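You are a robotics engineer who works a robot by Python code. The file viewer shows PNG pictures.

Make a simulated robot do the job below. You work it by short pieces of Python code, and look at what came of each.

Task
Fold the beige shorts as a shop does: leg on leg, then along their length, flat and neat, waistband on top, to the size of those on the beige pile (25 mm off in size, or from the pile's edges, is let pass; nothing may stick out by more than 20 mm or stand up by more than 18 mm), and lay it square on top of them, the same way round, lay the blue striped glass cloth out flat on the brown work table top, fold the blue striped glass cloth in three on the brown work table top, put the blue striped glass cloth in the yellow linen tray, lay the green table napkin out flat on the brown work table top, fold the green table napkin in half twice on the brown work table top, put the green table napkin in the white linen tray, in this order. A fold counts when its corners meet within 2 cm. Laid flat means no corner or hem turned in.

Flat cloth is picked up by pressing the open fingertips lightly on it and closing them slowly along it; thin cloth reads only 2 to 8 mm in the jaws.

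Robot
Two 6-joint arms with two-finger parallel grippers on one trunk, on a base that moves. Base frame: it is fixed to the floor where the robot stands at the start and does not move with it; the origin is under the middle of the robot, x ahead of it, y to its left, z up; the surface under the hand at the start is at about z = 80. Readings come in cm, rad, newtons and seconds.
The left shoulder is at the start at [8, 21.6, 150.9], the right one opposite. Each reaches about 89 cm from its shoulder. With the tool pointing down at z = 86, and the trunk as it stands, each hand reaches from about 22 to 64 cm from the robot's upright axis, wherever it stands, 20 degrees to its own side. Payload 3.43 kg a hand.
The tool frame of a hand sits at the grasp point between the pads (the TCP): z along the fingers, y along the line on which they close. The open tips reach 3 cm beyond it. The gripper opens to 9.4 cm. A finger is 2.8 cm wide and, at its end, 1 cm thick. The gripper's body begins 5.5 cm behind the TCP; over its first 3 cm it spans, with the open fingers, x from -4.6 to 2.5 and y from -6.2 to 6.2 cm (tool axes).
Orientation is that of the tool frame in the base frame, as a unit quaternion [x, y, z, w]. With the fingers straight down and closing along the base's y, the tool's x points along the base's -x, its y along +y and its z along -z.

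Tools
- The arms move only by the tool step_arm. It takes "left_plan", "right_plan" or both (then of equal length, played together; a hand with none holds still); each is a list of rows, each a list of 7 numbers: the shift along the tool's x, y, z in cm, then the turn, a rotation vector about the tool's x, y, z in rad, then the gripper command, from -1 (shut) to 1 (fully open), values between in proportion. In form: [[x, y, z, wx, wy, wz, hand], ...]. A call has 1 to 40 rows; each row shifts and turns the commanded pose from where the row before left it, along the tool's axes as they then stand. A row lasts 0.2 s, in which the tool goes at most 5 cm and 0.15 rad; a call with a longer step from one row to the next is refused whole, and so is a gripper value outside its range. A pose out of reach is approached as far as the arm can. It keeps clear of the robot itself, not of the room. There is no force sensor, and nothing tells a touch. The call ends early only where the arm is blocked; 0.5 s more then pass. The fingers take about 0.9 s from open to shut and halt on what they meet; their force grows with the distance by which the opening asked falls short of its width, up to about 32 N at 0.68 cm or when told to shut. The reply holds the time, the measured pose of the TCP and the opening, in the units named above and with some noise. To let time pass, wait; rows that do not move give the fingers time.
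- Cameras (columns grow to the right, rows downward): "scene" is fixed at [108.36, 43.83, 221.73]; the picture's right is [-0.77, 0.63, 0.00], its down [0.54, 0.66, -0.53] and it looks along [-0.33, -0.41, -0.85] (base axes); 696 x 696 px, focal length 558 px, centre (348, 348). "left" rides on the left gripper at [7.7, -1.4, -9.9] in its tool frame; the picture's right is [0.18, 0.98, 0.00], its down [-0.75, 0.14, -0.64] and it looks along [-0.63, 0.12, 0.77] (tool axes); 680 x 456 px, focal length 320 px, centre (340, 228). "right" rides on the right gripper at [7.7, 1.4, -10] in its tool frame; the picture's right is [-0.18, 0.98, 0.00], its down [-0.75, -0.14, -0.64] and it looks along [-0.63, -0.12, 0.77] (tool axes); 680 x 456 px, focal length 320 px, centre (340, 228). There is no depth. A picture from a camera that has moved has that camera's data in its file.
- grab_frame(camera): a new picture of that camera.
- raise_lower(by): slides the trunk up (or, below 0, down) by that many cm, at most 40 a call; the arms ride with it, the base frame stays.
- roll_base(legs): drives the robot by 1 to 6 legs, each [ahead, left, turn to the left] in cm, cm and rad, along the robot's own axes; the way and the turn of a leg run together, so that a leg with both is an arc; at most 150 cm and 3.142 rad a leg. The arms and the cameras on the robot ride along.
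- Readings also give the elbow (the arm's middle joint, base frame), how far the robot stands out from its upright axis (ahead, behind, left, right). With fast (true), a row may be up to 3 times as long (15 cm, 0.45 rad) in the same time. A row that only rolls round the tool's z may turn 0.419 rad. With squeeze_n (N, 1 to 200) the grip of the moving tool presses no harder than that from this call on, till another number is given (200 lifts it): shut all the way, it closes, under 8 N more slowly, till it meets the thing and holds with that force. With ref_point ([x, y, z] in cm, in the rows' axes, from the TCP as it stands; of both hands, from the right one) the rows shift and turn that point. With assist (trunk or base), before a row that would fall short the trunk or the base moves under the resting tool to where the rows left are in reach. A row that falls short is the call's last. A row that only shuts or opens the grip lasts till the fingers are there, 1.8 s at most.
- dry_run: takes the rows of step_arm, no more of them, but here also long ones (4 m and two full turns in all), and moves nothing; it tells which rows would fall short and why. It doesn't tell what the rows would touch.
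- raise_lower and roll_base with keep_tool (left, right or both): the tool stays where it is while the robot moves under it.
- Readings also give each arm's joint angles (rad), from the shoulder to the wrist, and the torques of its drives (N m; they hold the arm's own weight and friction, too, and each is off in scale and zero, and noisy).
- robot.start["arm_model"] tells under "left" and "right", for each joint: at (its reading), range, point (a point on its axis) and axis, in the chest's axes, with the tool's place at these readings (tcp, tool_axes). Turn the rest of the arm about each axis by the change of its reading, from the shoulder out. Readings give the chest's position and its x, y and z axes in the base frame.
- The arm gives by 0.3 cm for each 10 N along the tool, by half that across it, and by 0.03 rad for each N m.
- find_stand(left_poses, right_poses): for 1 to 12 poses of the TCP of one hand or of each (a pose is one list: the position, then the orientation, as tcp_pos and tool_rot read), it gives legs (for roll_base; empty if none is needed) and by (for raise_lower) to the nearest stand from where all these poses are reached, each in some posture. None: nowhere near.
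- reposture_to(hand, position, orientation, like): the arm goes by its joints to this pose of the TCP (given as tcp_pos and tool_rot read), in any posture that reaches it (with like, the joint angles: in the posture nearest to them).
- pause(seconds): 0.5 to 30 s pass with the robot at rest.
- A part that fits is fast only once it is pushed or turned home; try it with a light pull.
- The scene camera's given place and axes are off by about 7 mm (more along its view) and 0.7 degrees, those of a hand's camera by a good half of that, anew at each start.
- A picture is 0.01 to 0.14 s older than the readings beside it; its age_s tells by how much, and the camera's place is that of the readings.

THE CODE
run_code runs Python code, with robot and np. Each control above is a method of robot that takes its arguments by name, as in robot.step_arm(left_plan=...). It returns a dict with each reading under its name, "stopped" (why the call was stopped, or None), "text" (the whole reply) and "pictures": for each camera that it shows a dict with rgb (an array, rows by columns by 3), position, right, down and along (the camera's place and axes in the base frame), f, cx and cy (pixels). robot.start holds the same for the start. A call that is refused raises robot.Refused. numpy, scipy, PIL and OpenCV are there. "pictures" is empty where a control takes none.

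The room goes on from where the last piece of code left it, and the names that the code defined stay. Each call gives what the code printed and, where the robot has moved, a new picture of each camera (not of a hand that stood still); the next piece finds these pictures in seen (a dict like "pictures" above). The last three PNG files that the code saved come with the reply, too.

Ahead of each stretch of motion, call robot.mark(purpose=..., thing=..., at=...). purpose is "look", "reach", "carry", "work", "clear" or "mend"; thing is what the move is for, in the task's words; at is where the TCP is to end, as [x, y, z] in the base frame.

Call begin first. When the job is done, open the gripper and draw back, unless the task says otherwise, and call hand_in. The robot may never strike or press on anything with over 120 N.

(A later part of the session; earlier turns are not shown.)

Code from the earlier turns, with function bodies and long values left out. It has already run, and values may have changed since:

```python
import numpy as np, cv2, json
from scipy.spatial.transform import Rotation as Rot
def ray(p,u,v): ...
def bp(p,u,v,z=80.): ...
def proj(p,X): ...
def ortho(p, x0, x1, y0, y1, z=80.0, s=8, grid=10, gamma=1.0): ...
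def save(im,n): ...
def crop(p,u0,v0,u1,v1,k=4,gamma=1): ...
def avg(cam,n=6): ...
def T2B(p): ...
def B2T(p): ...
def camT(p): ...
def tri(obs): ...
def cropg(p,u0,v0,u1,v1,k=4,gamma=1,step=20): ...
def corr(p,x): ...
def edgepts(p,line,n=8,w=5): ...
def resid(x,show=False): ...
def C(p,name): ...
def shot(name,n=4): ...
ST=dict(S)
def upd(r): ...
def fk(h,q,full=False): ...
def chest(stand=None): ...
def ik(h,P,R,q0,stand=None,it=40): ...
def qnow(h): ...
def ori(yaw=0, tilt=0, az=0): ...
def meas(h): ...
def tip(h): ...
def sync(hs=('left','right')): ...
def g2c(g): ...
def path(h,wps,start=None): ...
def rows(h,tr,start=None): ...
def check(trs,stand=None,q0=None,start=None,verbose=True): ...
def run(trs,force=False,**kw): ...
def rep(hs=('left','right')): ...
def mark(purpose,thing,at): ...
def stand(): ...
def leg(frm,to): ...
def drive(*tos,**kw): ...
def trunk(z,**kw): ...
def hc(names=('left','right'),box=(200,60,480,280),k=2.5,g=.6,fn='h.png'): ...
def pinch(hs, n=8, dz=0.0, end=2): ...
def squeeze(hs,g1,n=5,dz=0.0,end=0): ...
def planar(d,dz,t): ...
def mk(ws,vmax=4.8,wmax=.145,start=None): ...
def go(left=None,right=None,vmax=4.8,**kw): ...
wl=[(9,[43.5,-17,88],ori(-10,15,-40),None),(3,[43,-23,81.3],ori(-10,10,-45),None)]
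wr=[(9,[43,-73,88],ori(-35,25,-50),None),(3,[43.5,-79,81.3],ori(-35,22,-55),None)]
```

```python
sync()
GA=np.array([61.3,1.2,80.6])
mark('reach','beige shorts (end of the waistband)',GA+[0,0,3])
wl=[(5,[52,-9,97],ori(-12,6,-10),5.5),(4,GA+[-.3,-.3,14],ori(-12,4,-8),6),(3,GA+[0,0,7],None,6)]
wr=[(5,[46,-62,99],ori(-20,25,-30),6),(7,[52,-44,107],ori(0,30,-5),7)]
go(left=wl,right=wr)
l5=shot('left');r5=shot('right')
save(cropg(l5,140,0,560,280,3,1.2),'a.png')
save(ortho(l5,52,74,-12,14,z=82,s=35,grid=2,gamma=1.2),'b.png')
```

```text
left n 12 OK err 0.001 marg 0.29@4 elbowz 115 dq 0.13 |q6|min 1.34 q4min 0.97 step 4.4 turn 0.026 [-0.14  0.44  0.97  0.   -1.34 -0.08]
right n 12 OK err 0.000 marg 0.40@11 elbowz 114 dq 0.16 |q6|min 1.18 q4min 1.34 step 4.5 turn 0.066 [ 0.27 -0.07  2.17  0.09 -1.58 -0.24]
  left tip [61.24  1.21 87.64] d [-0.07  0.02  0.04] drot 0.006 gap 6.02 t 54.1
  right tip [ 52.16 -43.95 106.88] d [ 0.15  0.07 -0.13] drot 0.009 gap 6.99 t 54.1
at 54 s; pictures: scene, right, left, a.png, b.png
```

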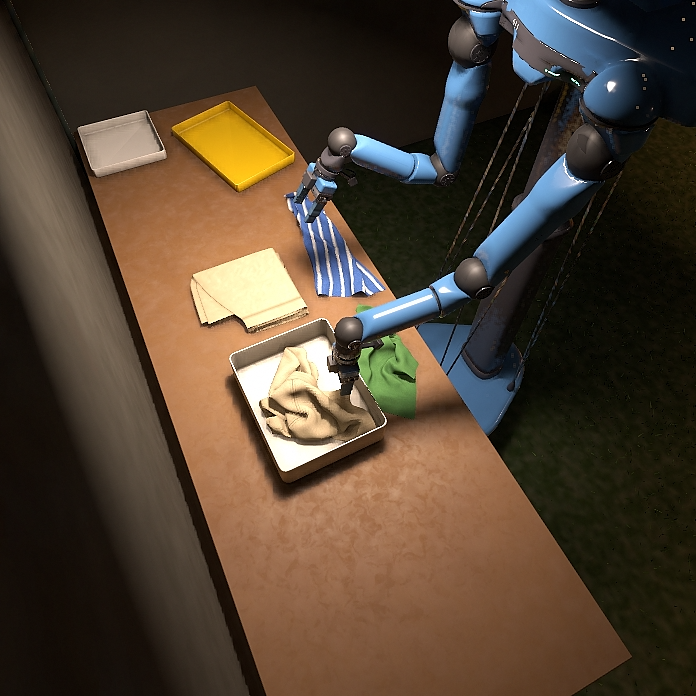

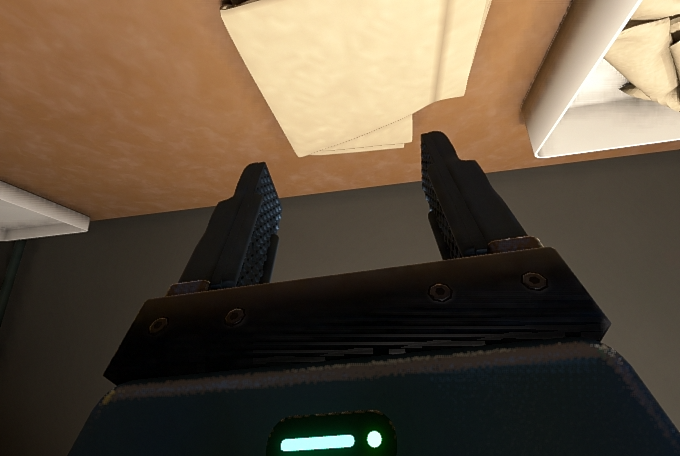

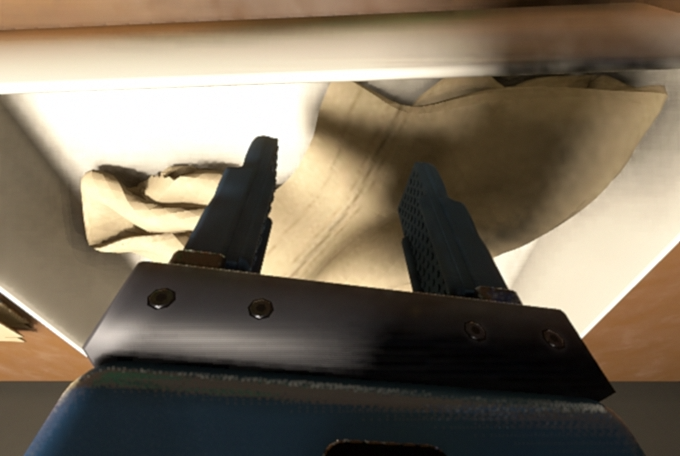

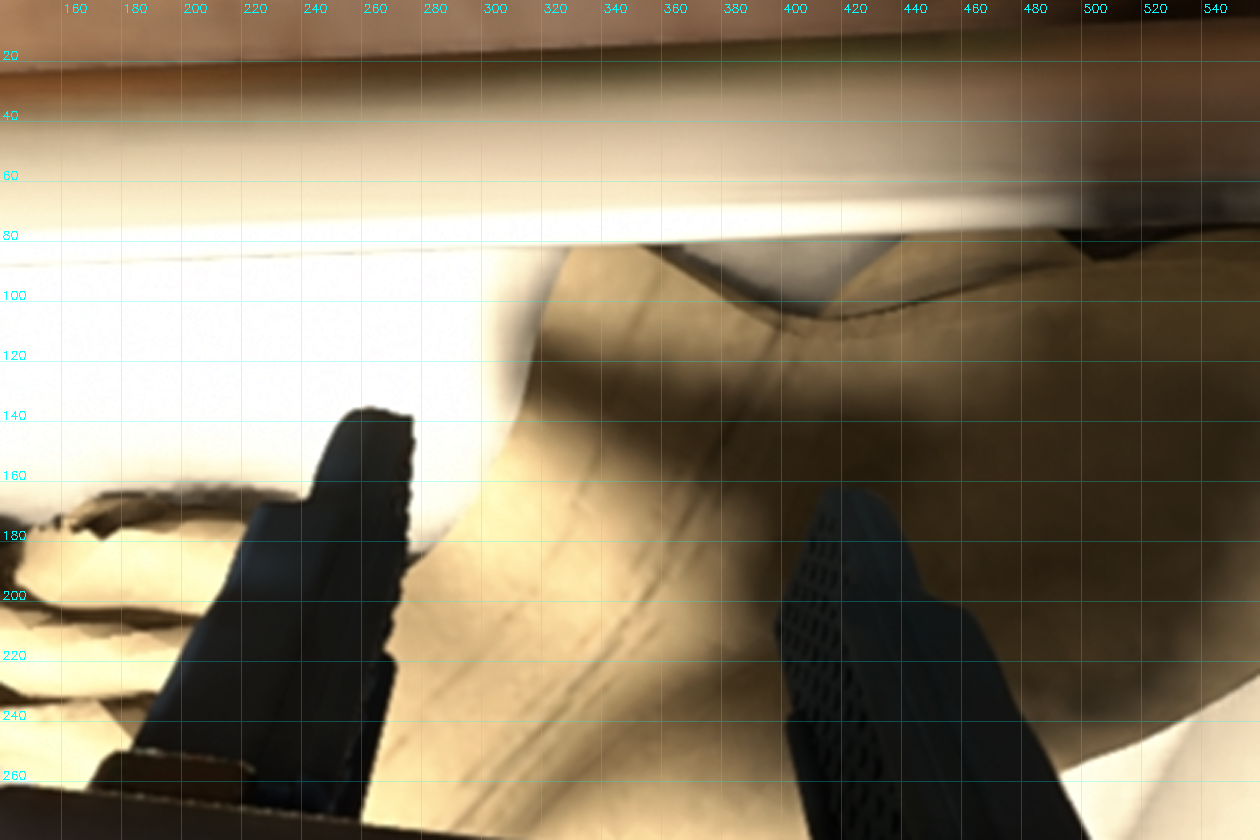

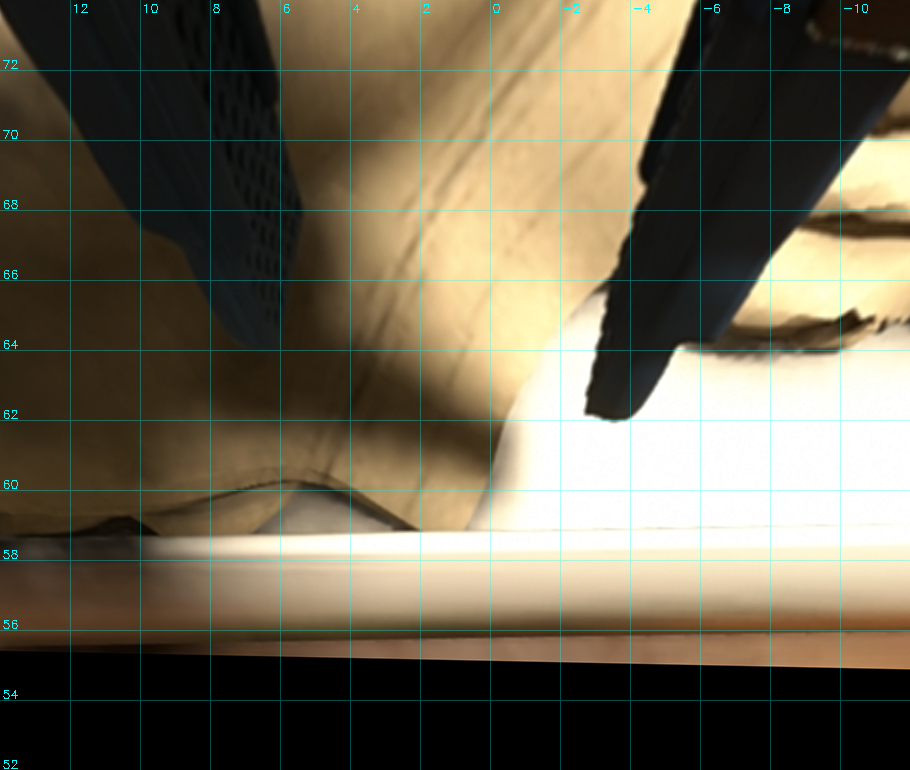

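```python
sync()
Rg=Rot.from_rotvec(np.radians(3)*np.array([np.cos(np.radians(-14)),np.sin(np.radians(-14)),0])).as_matrix()@ori(-14,4,-8)
print(Rg[:,1],Rg[:,2])
GA=np.array([61.2,1.3,80.65])
go(left=[(4,GA+[0,0,1.2],Rg,5),(2,GA,None,None)])
print(ST['left_joint torques'],(meas('left')[1][:,1]-Rg[:,1]).round(4))
hc(('left',),fn='a.png',g=1)
```

```text
[0.24124589 0.96863117 0.05961611] [ 0.08170556  0.04093973 -0.99581531]
left n 6 OK err 0.001 marg 0.44@5 elbowz 119 dq 0.13 |q6|min 0.99 q4min 0.48 step 1.9 turn 0.021 [-0.16  0.59  0.48 -0.06 -0.99 -0.06]
  left tip [61.46  1.4  80.83] d [0.26 0.1  0.18] drot 0.003 gap 5.01 t 55.7
[1.36, 14.75, 0.33, 4.77, -0.13, -0.3, 0.04] [ 0.0026 -0.0007  0.0001]
at 56 s; pictures: scene, left, a.png
```

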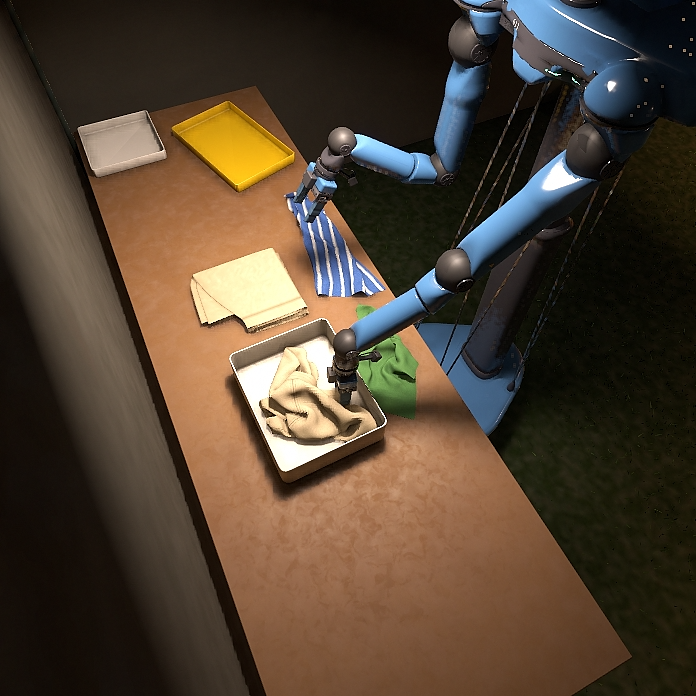

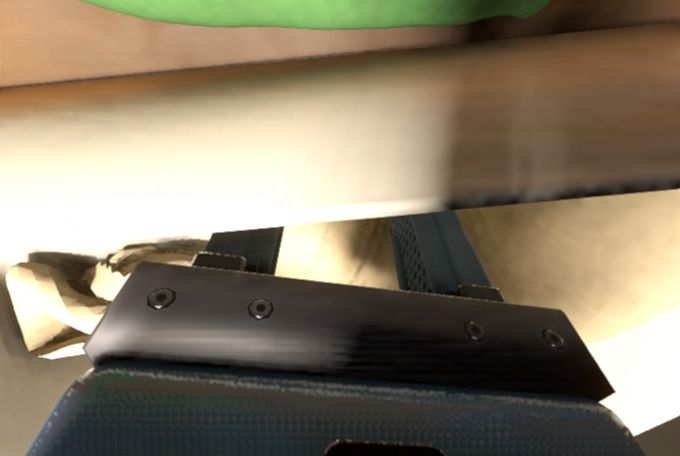

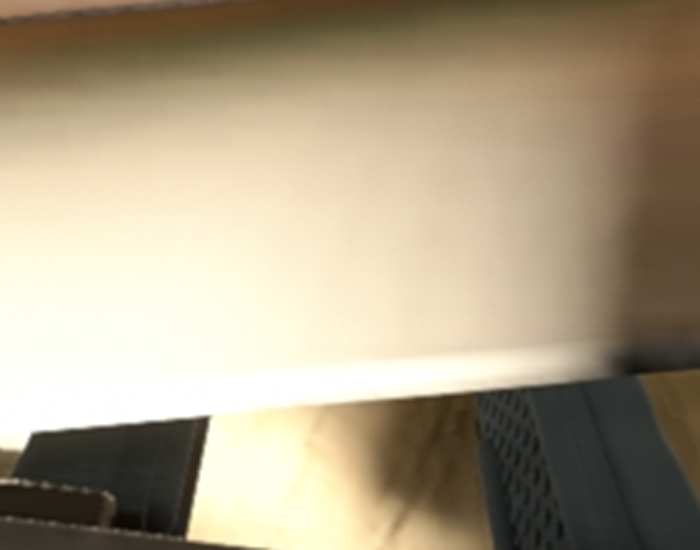

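```python
go(left=[(1,GA+[0,0,-.15],None,None)])
print(ST['left_joint torques'])
squeeze(['left'],0,9,end=1)
print(ST['left_joint torques'])
```

```text
left n 1 OK err 0.000 marg 0.40@0 elbowz 123 dq 0.00 |q6|min 0.97 q4min 0.44 step 0.2 turn 0.000 [-0.16  0.61  0.44 -0.06 -0.97 -0.06]
  left tip [61.36  1.39 80.61] d [0.16 0.09 0.11] drot 0.003 gap 4.99 t 56.4
[1.02, 14.79, 0.35, 5.12, -0.15, 0.11, 0.03]
left n 10 OK err 0.000 marg 0.33@0 elbowz 124 dq 0.00 |q6|min 0.93 q4min 0.36 step 0.0 turn 0.000 [-0.16  0.64  0.36 -0.07 -0.93 -0.06]
  left tip [61.58  1.24 80.78] d [ 0.37 -0.07  0.28] drot 0.005 gap 0.81 t 60.7
[0.48, 13.9, 0.02, 4.56, 0.27, 0.1, 0.04]
at 61 s; pictures: scene, left
```

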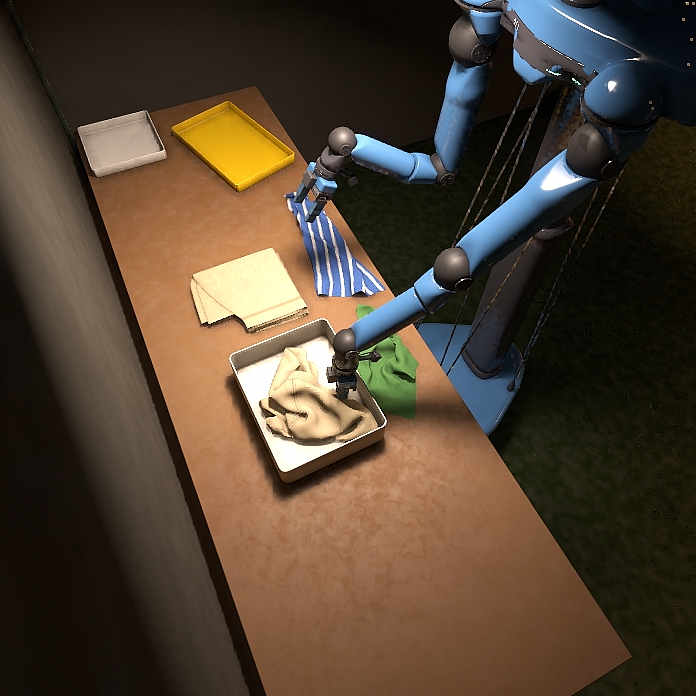

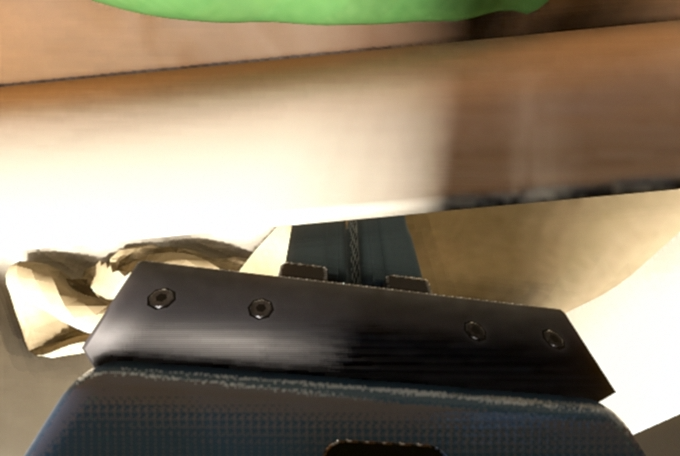

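```python
mark('carry','beige shorts (out of the tub)',[68,-2,160])
wl=[(3,[62,1.2,88],None,None),(6,[66,0,110],ori(-40,30,-8),None),(7,[68,-1,138],ori(-75,65,-5),None),(7,[68,-2,161],ori(-90,90,0),None)]
wr=[(9,[52,-38,112],ori(15,42,15),None),(14,[52,-24,121],ori(42,66,42),8)]
go(left=wl,right=wr,vmax=4.5)
r=upd(robot.pause(seconds=1.0))
```

```text
left n 23 OK err 0.001 marg 0.32@18 elbowz 118 dq 0.23 |q6|min 1.05 q4min 0.55 step 4.1 turn 0.129 [-0.29  0.85  2.22 -0.28 -1.5  -1.55]
right n 23 OK err 0.001 marg 0.17@17 elbowz 114 dq 0.04 |q6|min 1.33 q4min 2.17 step 1.5 turn 0.052 [ 0.13 -0.16  2.37  0.79 -1.33 -0.67]
  left tip [ 68.2   -2.19 161.03] d [ 0.2  -0.19  0.05] drot 0.008 gap 0.51 t 66.3
  right tip [ 52.07 -24.29 121.18] d [ 0.08 -0.29  0.19] drot 0.007 gap 7.99 t 66.3
at 67 s; pictures: scene, right, left
```

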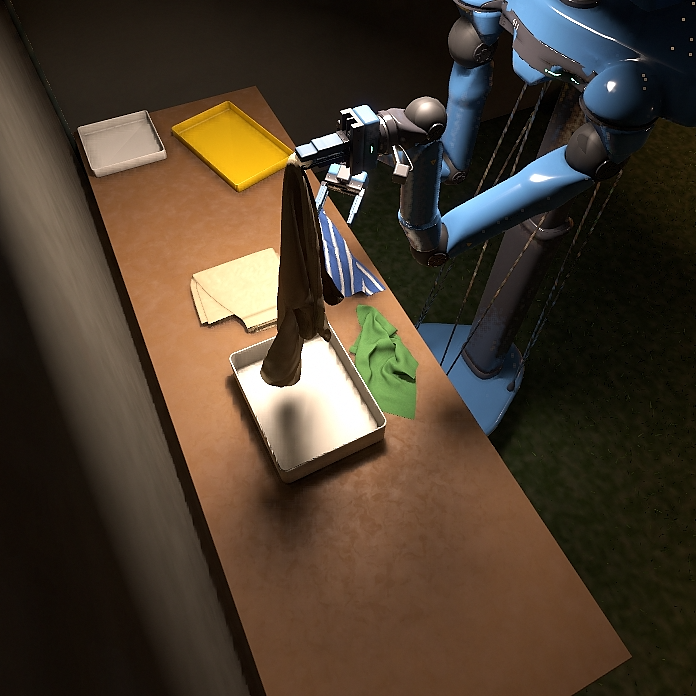

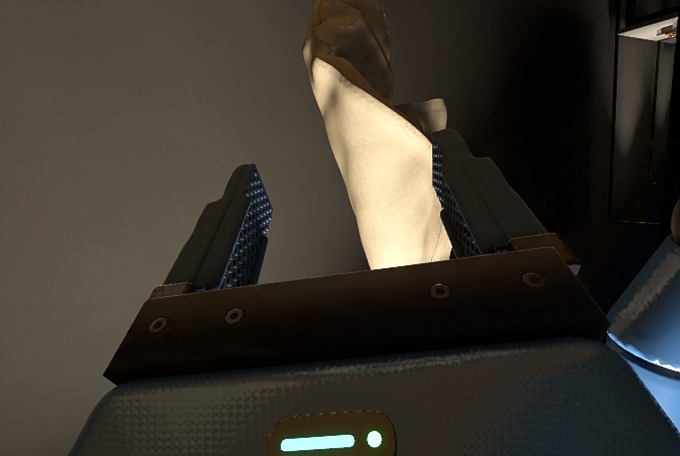

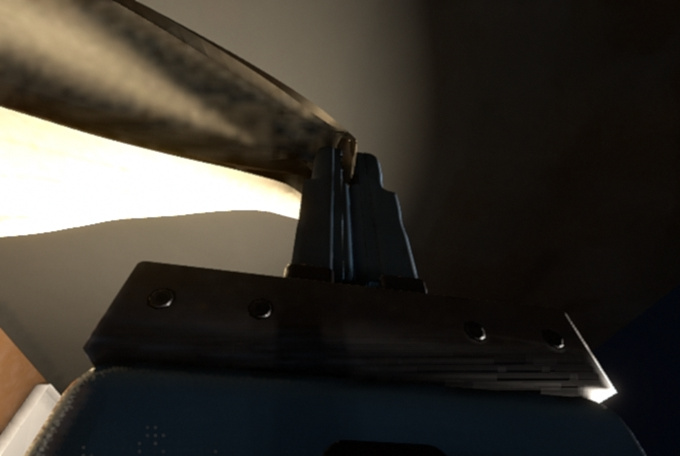

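```python
sync()
s6=shot('scene',6);r6=shot('right',6);l6=shot('left',4)
save(cropg(s6,240,130,380,400,4,.5,20),'a.png')
save(cropg(r6,260,0,500,280,4,1.0,20),'b.png')
save(crop(l6,0,0,450,300,3,.8),'c.png')
for z in(160,150,140,130,120,110,100,90): print(z,proj(s6,[68,-2,z]).round(0),proj(r6,[68,-2,z]).round(0))
```

```text
160 [299. 167.] [433. 395.]
150 [302. 212.] [427. 341.]
140 [305. 251.] [419. 280.]
130 [307. 284.] [411. 211.]
120 [309. 312.] [402. 134.]
110 [311. 337.] [392.  46.]
100 [312. 359.] [380. -56.]
90 [313. 379.] [ 366. -174.]
at 73 s; pictures: a.png, b.png, c.png
```

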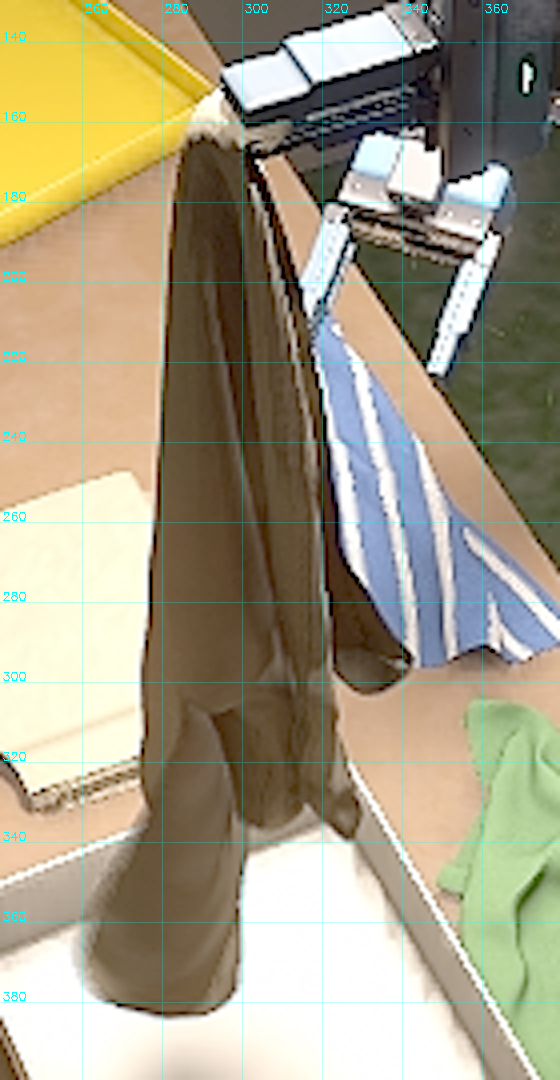

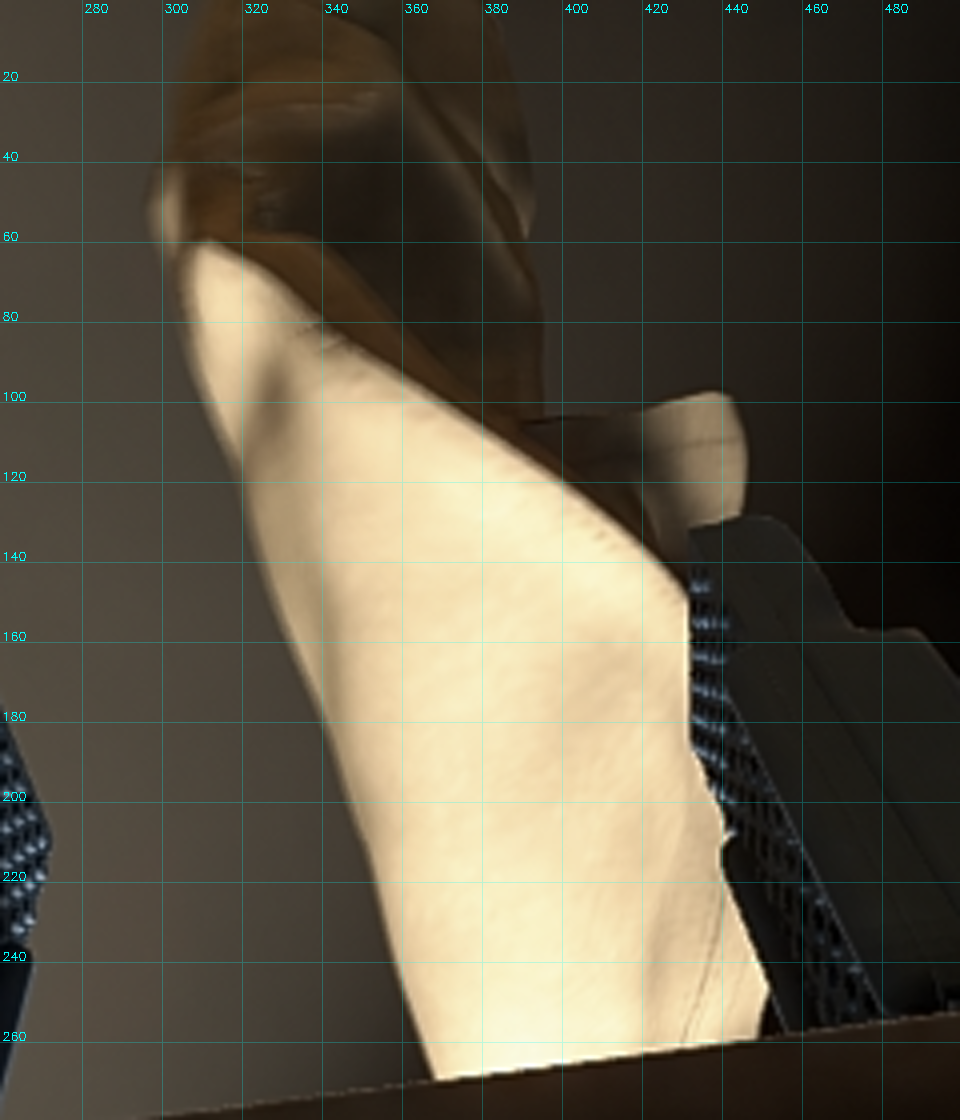

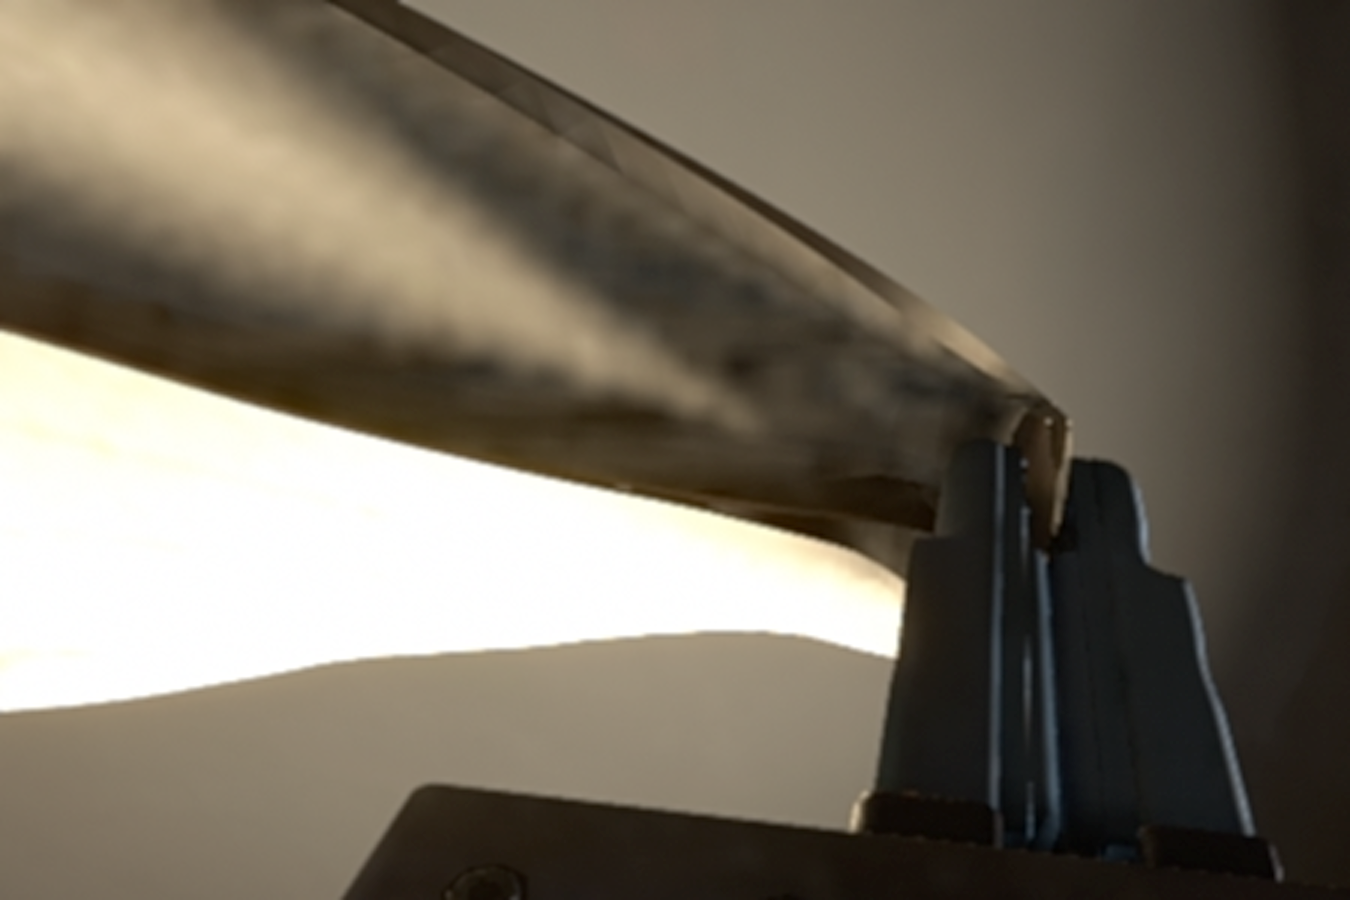

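```python
A=tip('left')
for z in(128,126,124,122,120):
    B=bp(s6,341.5,294,z);print(z,B.round(1),np.linalg.norm(B-A).round(1),proj(r6,B).round(0))
print(tri([(s6,328,338),(r6,443,99)]))
for uv in[(310,60),(432,150),(340,84)]:
    o,d=ray(r6,*uv);print(uv,[( (o+d*t).round(0).tolist(),proj(s6,o+d*t).round(0).tolist()) for t in(24,28,32,36)])
print(B2T(ST['left_elbow']),B2T(ST['right_elbow']))
s7=shot('scene',6);save(cropg(s7,260,230,360,350,9,.4,10),'a.png')
```

```text
128 [ 62.   2. 128.] 33.9 [469. 191.]
126 [ 61.3   0.6 126. ] 35.8 [466. 177.]
124 [ 60.6  -0.8 124. ] 37.8 [464. 161.]
122 [ 59.9  -2.2 122. ] 39.9 [461. 145.]
120 [ 59.2  -3.6 120. ] 42.0 [457. 126.]
(array([ 66.08,   4.04, 116.68]), array([0.1, 0.1]))
(310, 60) [([62.0, -18.0, 113.0], [308.0, 272.0]), ([65.0, -16.0, 112.0], [299.0, 286.0]), ([69.0, -13.0, 111.0], [289.0, 301.0]), ([72.0, -11.0, 110.0], [280.0, 316.0])]
(432, 150) [([55.0, -13.0, 121.0], [339.0, 256.0]), ([58.0, -10.0, 122.0], [336.0, 269.0]), ([60.0, -6.0, 122.0], [332.0, 282.0]), ([63.0, -3.0, 122.0], [327.0, 296.0])]
(340, 84) [([60.0, -17.0, 115.0], [315.0, 267.0]), ([63.0, -14.0, 115.0], [307.0, 282.0]), ([67.0, -12.0, 114.0], [299.0, 296.0]), ([70.0, -9.0, 113.0], [291.0, 311.0])]
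[ 38.84648451  -0.47993911 129.59      ] [  9.2510922  -34.87898785 114.23      ]
at 74 s; pictures: a.png
```

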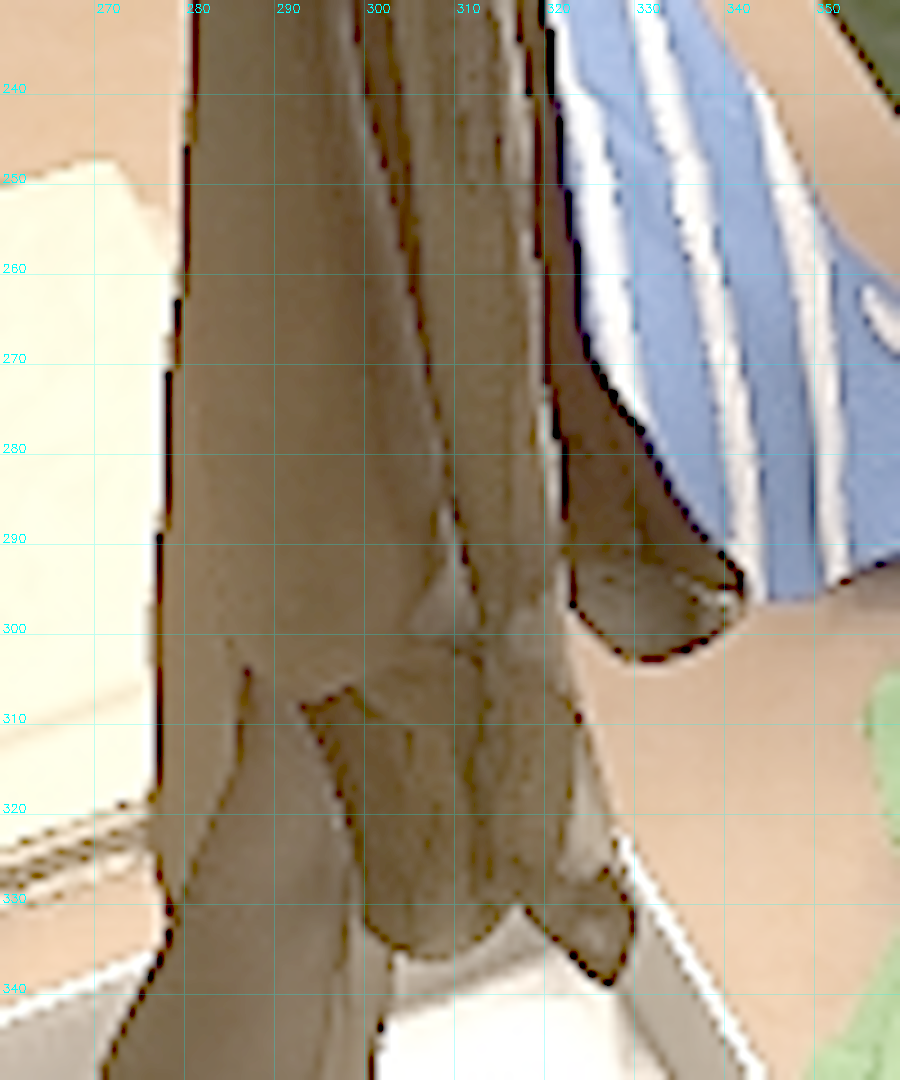

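```python
mark('carry','beige shorts (to the free end of the table)',[76,60,153])
r=drive((0,50,0));s=stand()
wl=[(10,[s[0]+78,s[1]+14,154],ori(-80,40,5),None)]
wr=[(10,[s[0]+57,s[1]-13,115],ori(42,62,42),8)]
go(left=wl,right=wr)
r=upd(robot.pause(seconds=1.5))
```

```text
drive [[-2.48, 63.55, -0.01]] stopped None stand [ 0.5 50.5] -0.7 deg z 150.8 dt 10.9
left n 10 OK err 0.000 marg 0.08@9 elbowz 131 dq 0.14 |q6|min 1.57 q4min 1.26 step 2.2 turn 0.110 [-0.15  1.35  1.26 -0.17 -1.92 -1.35]
right n 10 OK err 0.000 marg 0.19@0 elbowz 114 dq 0.05 |q6|min 1.29 q4min 2.03 step 1.5 turn 0.009 [ 0.14  0.02  2.03  0.79 -1.29 -0.8 ]
  left tip [ 78.49  64.33 154.15] d [-0.05 -0.21  0.14] drot 0.007 gap 0.48 t 81.7
  right tip [ 57.72  37.39 115.07] d [ 0.18 -0.13  0.08] drot 0.005 gap 7.99 t 81.7
at 83 s; pictures: scene, right, left
```

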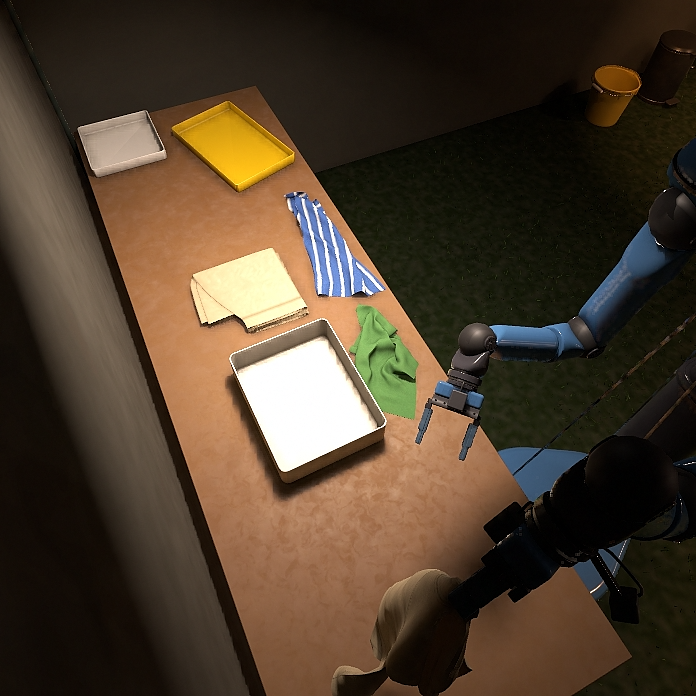

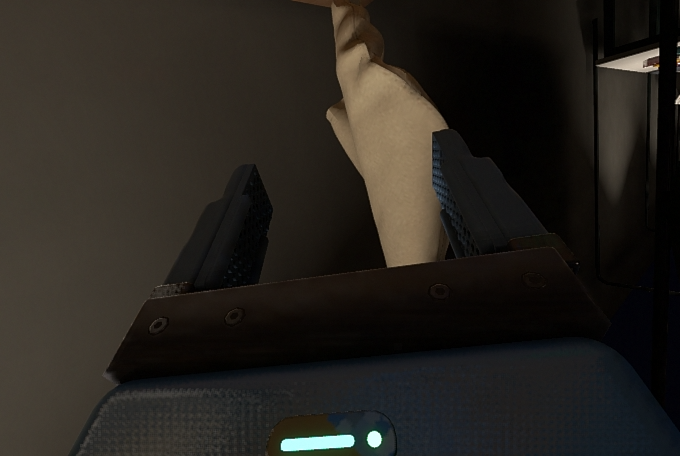

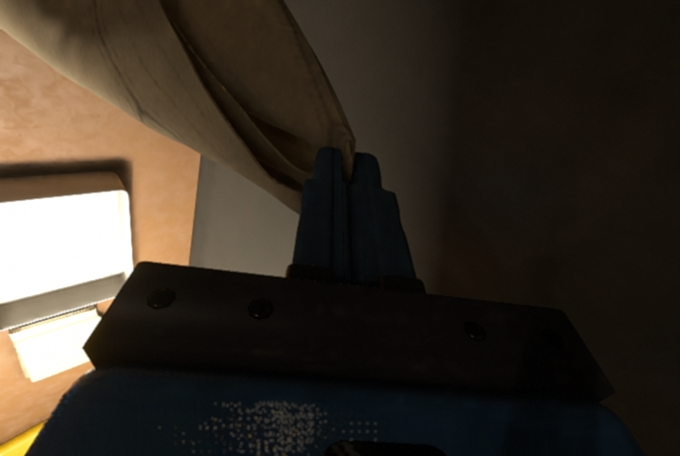

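```python
sync()
s6=shot('scene',6);r6=shot('right',6);l6=shot('left',4)
save(cropg(s6,320,540,520,696,5,.5,20),'a.png')
save(cropg(r6,280,0,500,280,4,.6,20),'b.png')
save(crop(l6,0,0,450,300,3,.5),'c.png')
A=tip('left')
for z in(150,140,130,120,110,100,90): print(z,proj(s6,[A[0],A[1],z]).round(0),proj(r6,[A[0],A[1],z]).round(0))
print(B2T(ST['left_elbow']))
```

```text
150 [447. 612.] [429. 366.]
140 [434. 622.] [422. 312.]
130 [424. 631.] [415. 254.]
120 [416. 638.] [408. 191.]
110 [409. 643.] [399. 123.]
100 [403. 648.] [390.  49.]
90 [398. 652.] [381. -33.]
[ 44.51443073  66.03284226 146.74      ]
at 89 s; pictures: a.png, b.png, c.png
```

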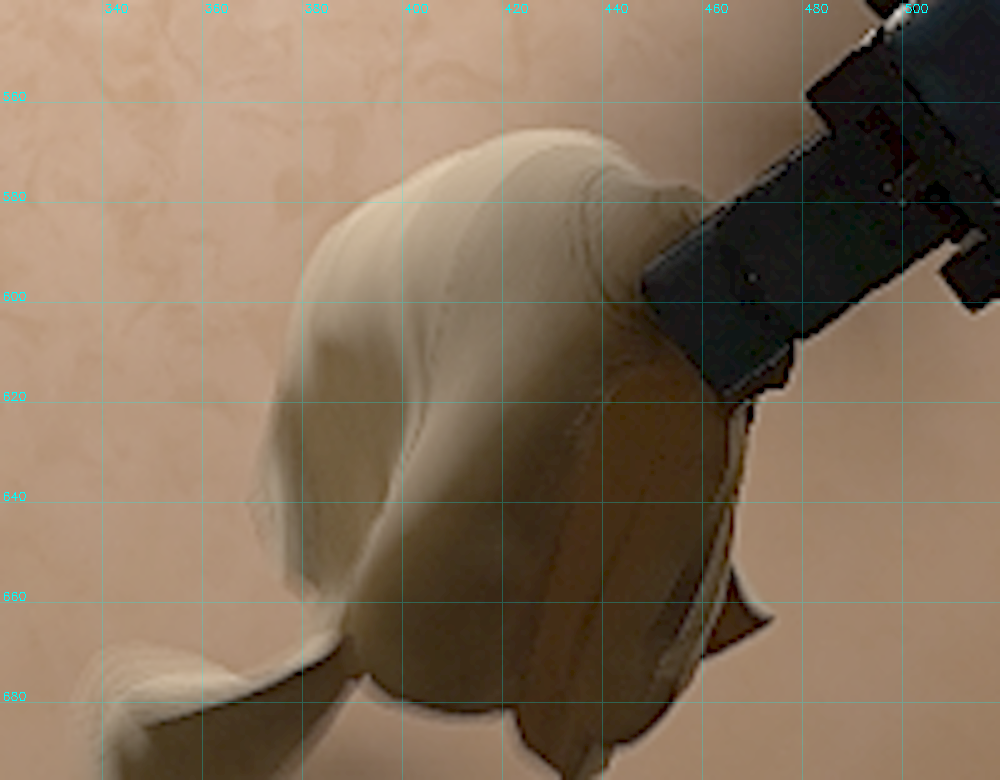

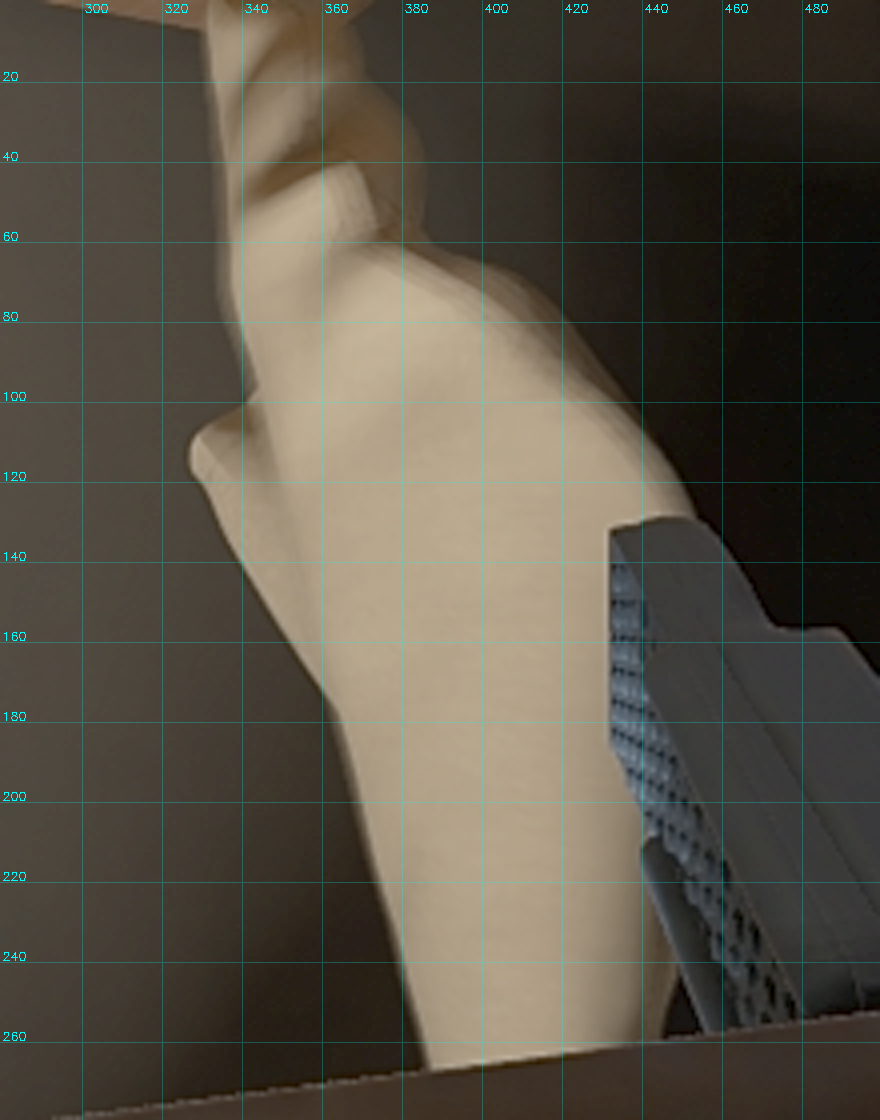

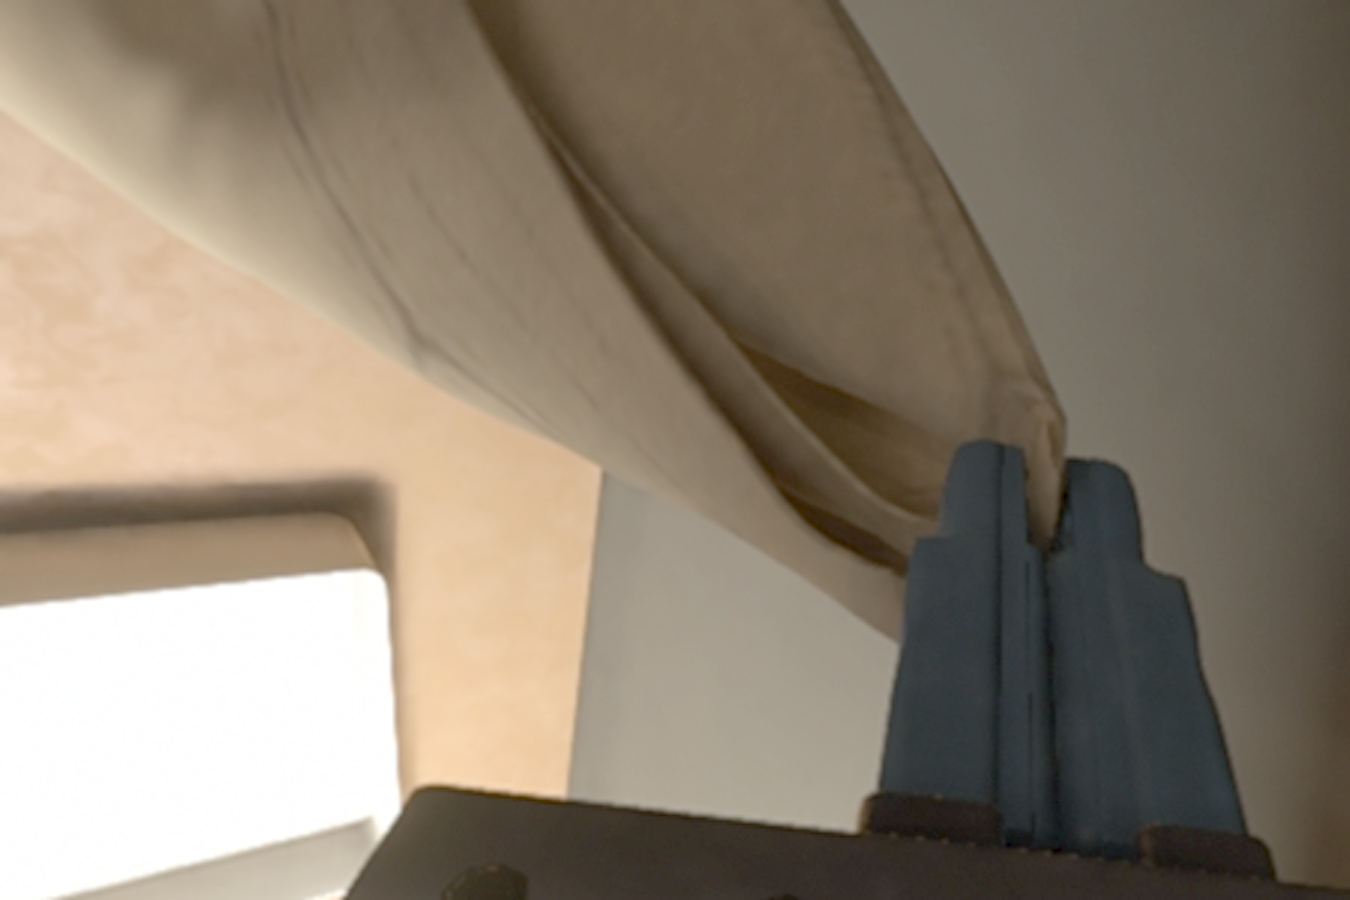

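```python
print([ (z,bp(s6,474,663,z).round(1)) for z in(112,117,122)])
mark('work','beige shorts (turn the waistband end toward the right hand)',[77,62,154])
go(left=[(16,[77.5,60,154],ori(25,42,5),None)])
r=upd(robot.pause(seconds=2))
s6=shot('scene',2);r6=shot('right',2)
save(cropg(s6,320,500,520,696,5,.5,20),'a.png')
save(cropg(r6,260,0,500,280,4,.6,20),'b.png')
```

```text
[(112, array([ 70.1,  72.1, 112. ])), (117, array([ 71.2,  71.8, 117. ])), (122, array([ 72.3,  71.6, 122. ]))]
left n 16 OK err 0.000 marg 0.08@4 elbowz 146 dq 0.15 |q6|min 1.92 q4min 1.27 step 0.4 turn 0.143 [-0.23  1.32  1.31 -0.23 -1.92  0.52]
  left tip [ 77.46  59.74 153.84] d [-0.03 -0.24 -0.15] drot 0.008 gap 0.43 t 92.6
at 95 s; pictures: scene, left, a.png, b.png
```

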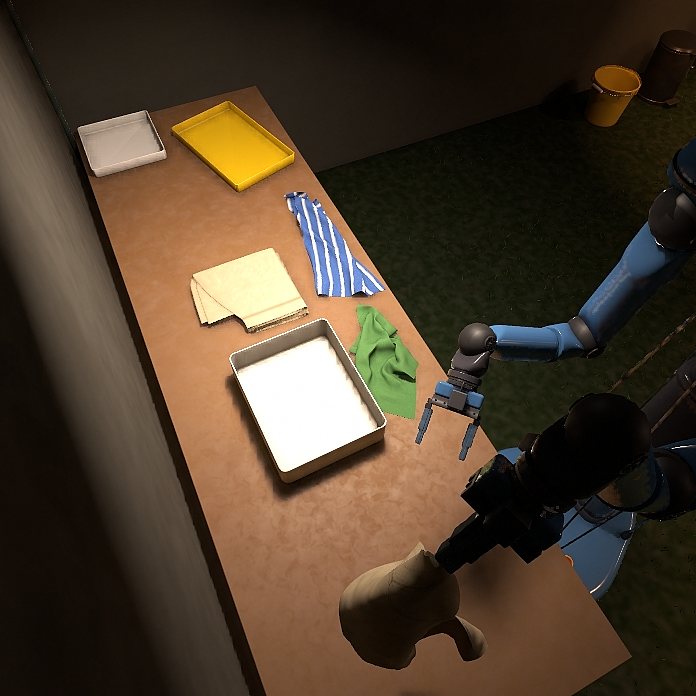

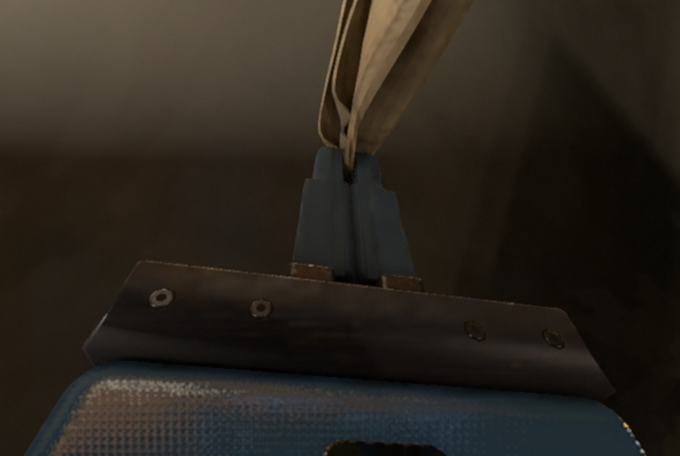

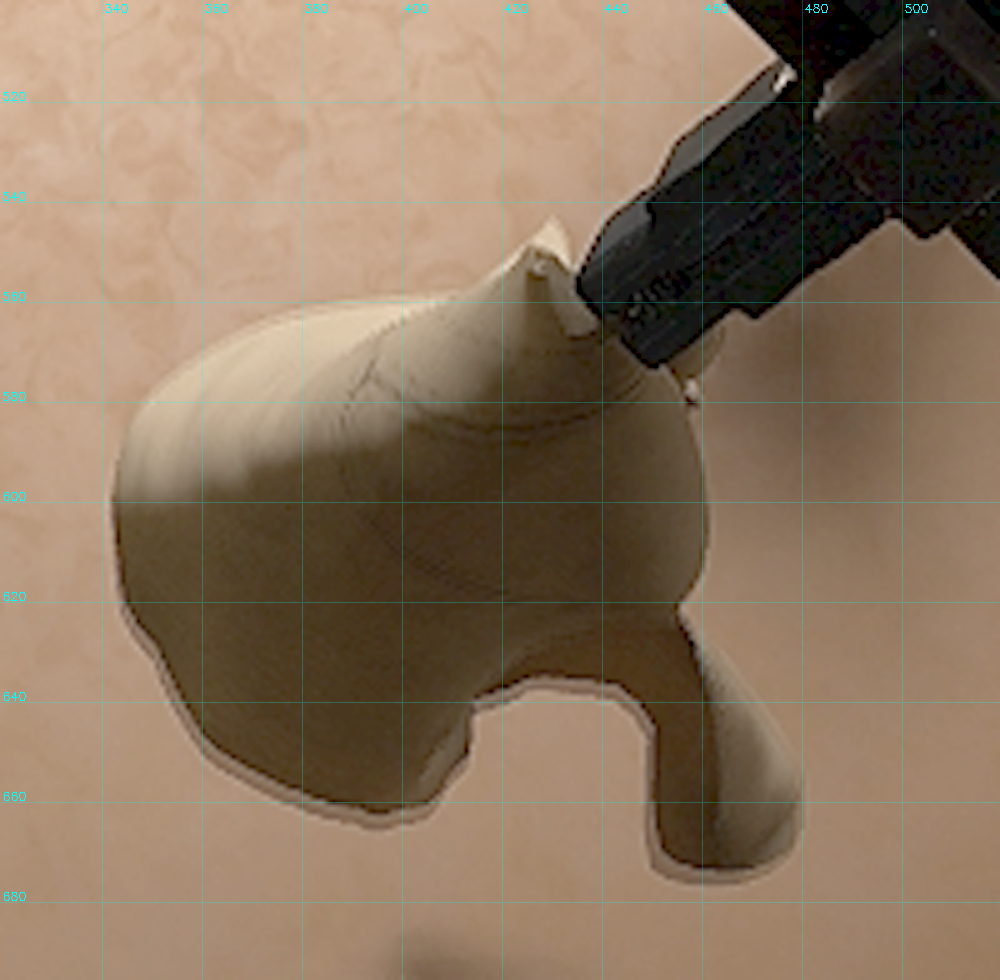

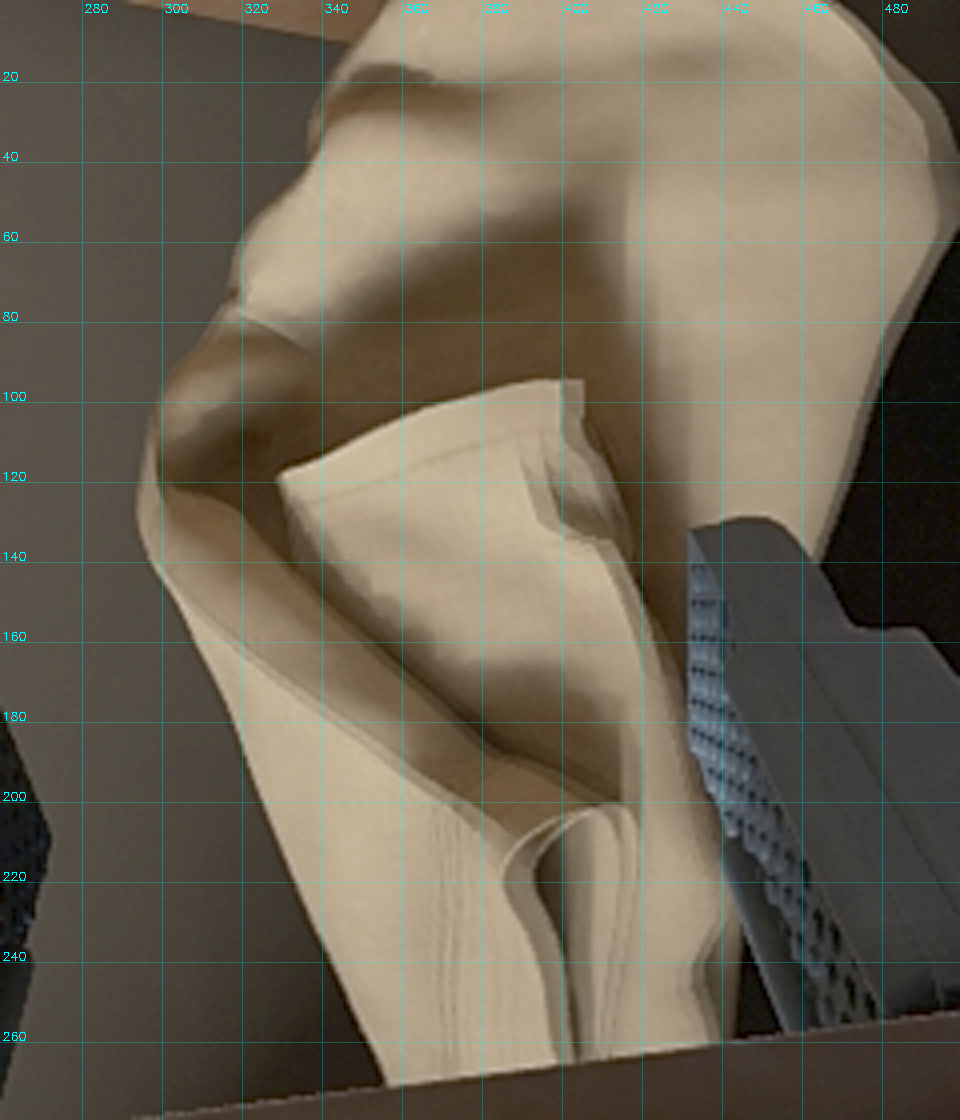

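```python
r=upd(robot.pause(seconds=2));sync()
s6=shot('scene',1);r6=shot('right',1);r7=shot('right',1)
print(ST['left_finger_gap'])
save(cropg(s6,380,500,520,640,6,.5,10),'a.png')
save(np.hstack([cropg(r6,300,100,460,280,4,.6,20),cropg(r7,300,100,460,280,4,.6,20)]),'b.png')
A=tip('left')
o,d=ray(r6,400,205)
for t in(22,24,26,28,30,32): X=o+d*t;print(X.round(1),np.linalg.norm(X-A).round(1),proj(s6,X).round(0))
```

```text
0.43
[ 60.5  43.9 117.6] 43.0 [442. 483.]
[ 61.9  45.3 117.9] 41.7 [440. 493.]
[ 63.3  46.8 118.3] 40.4 [438. 502.]
[ 64.7  48.2 118.6] 39.2 [436. 512.]
[ 66.1  49.7 118.9] 38.1 [434. 522.]
[ 67.5  51.1 119.2] 37.1 [431. 532.]
at 101 s; pictures: scene, a.png, b.png
```

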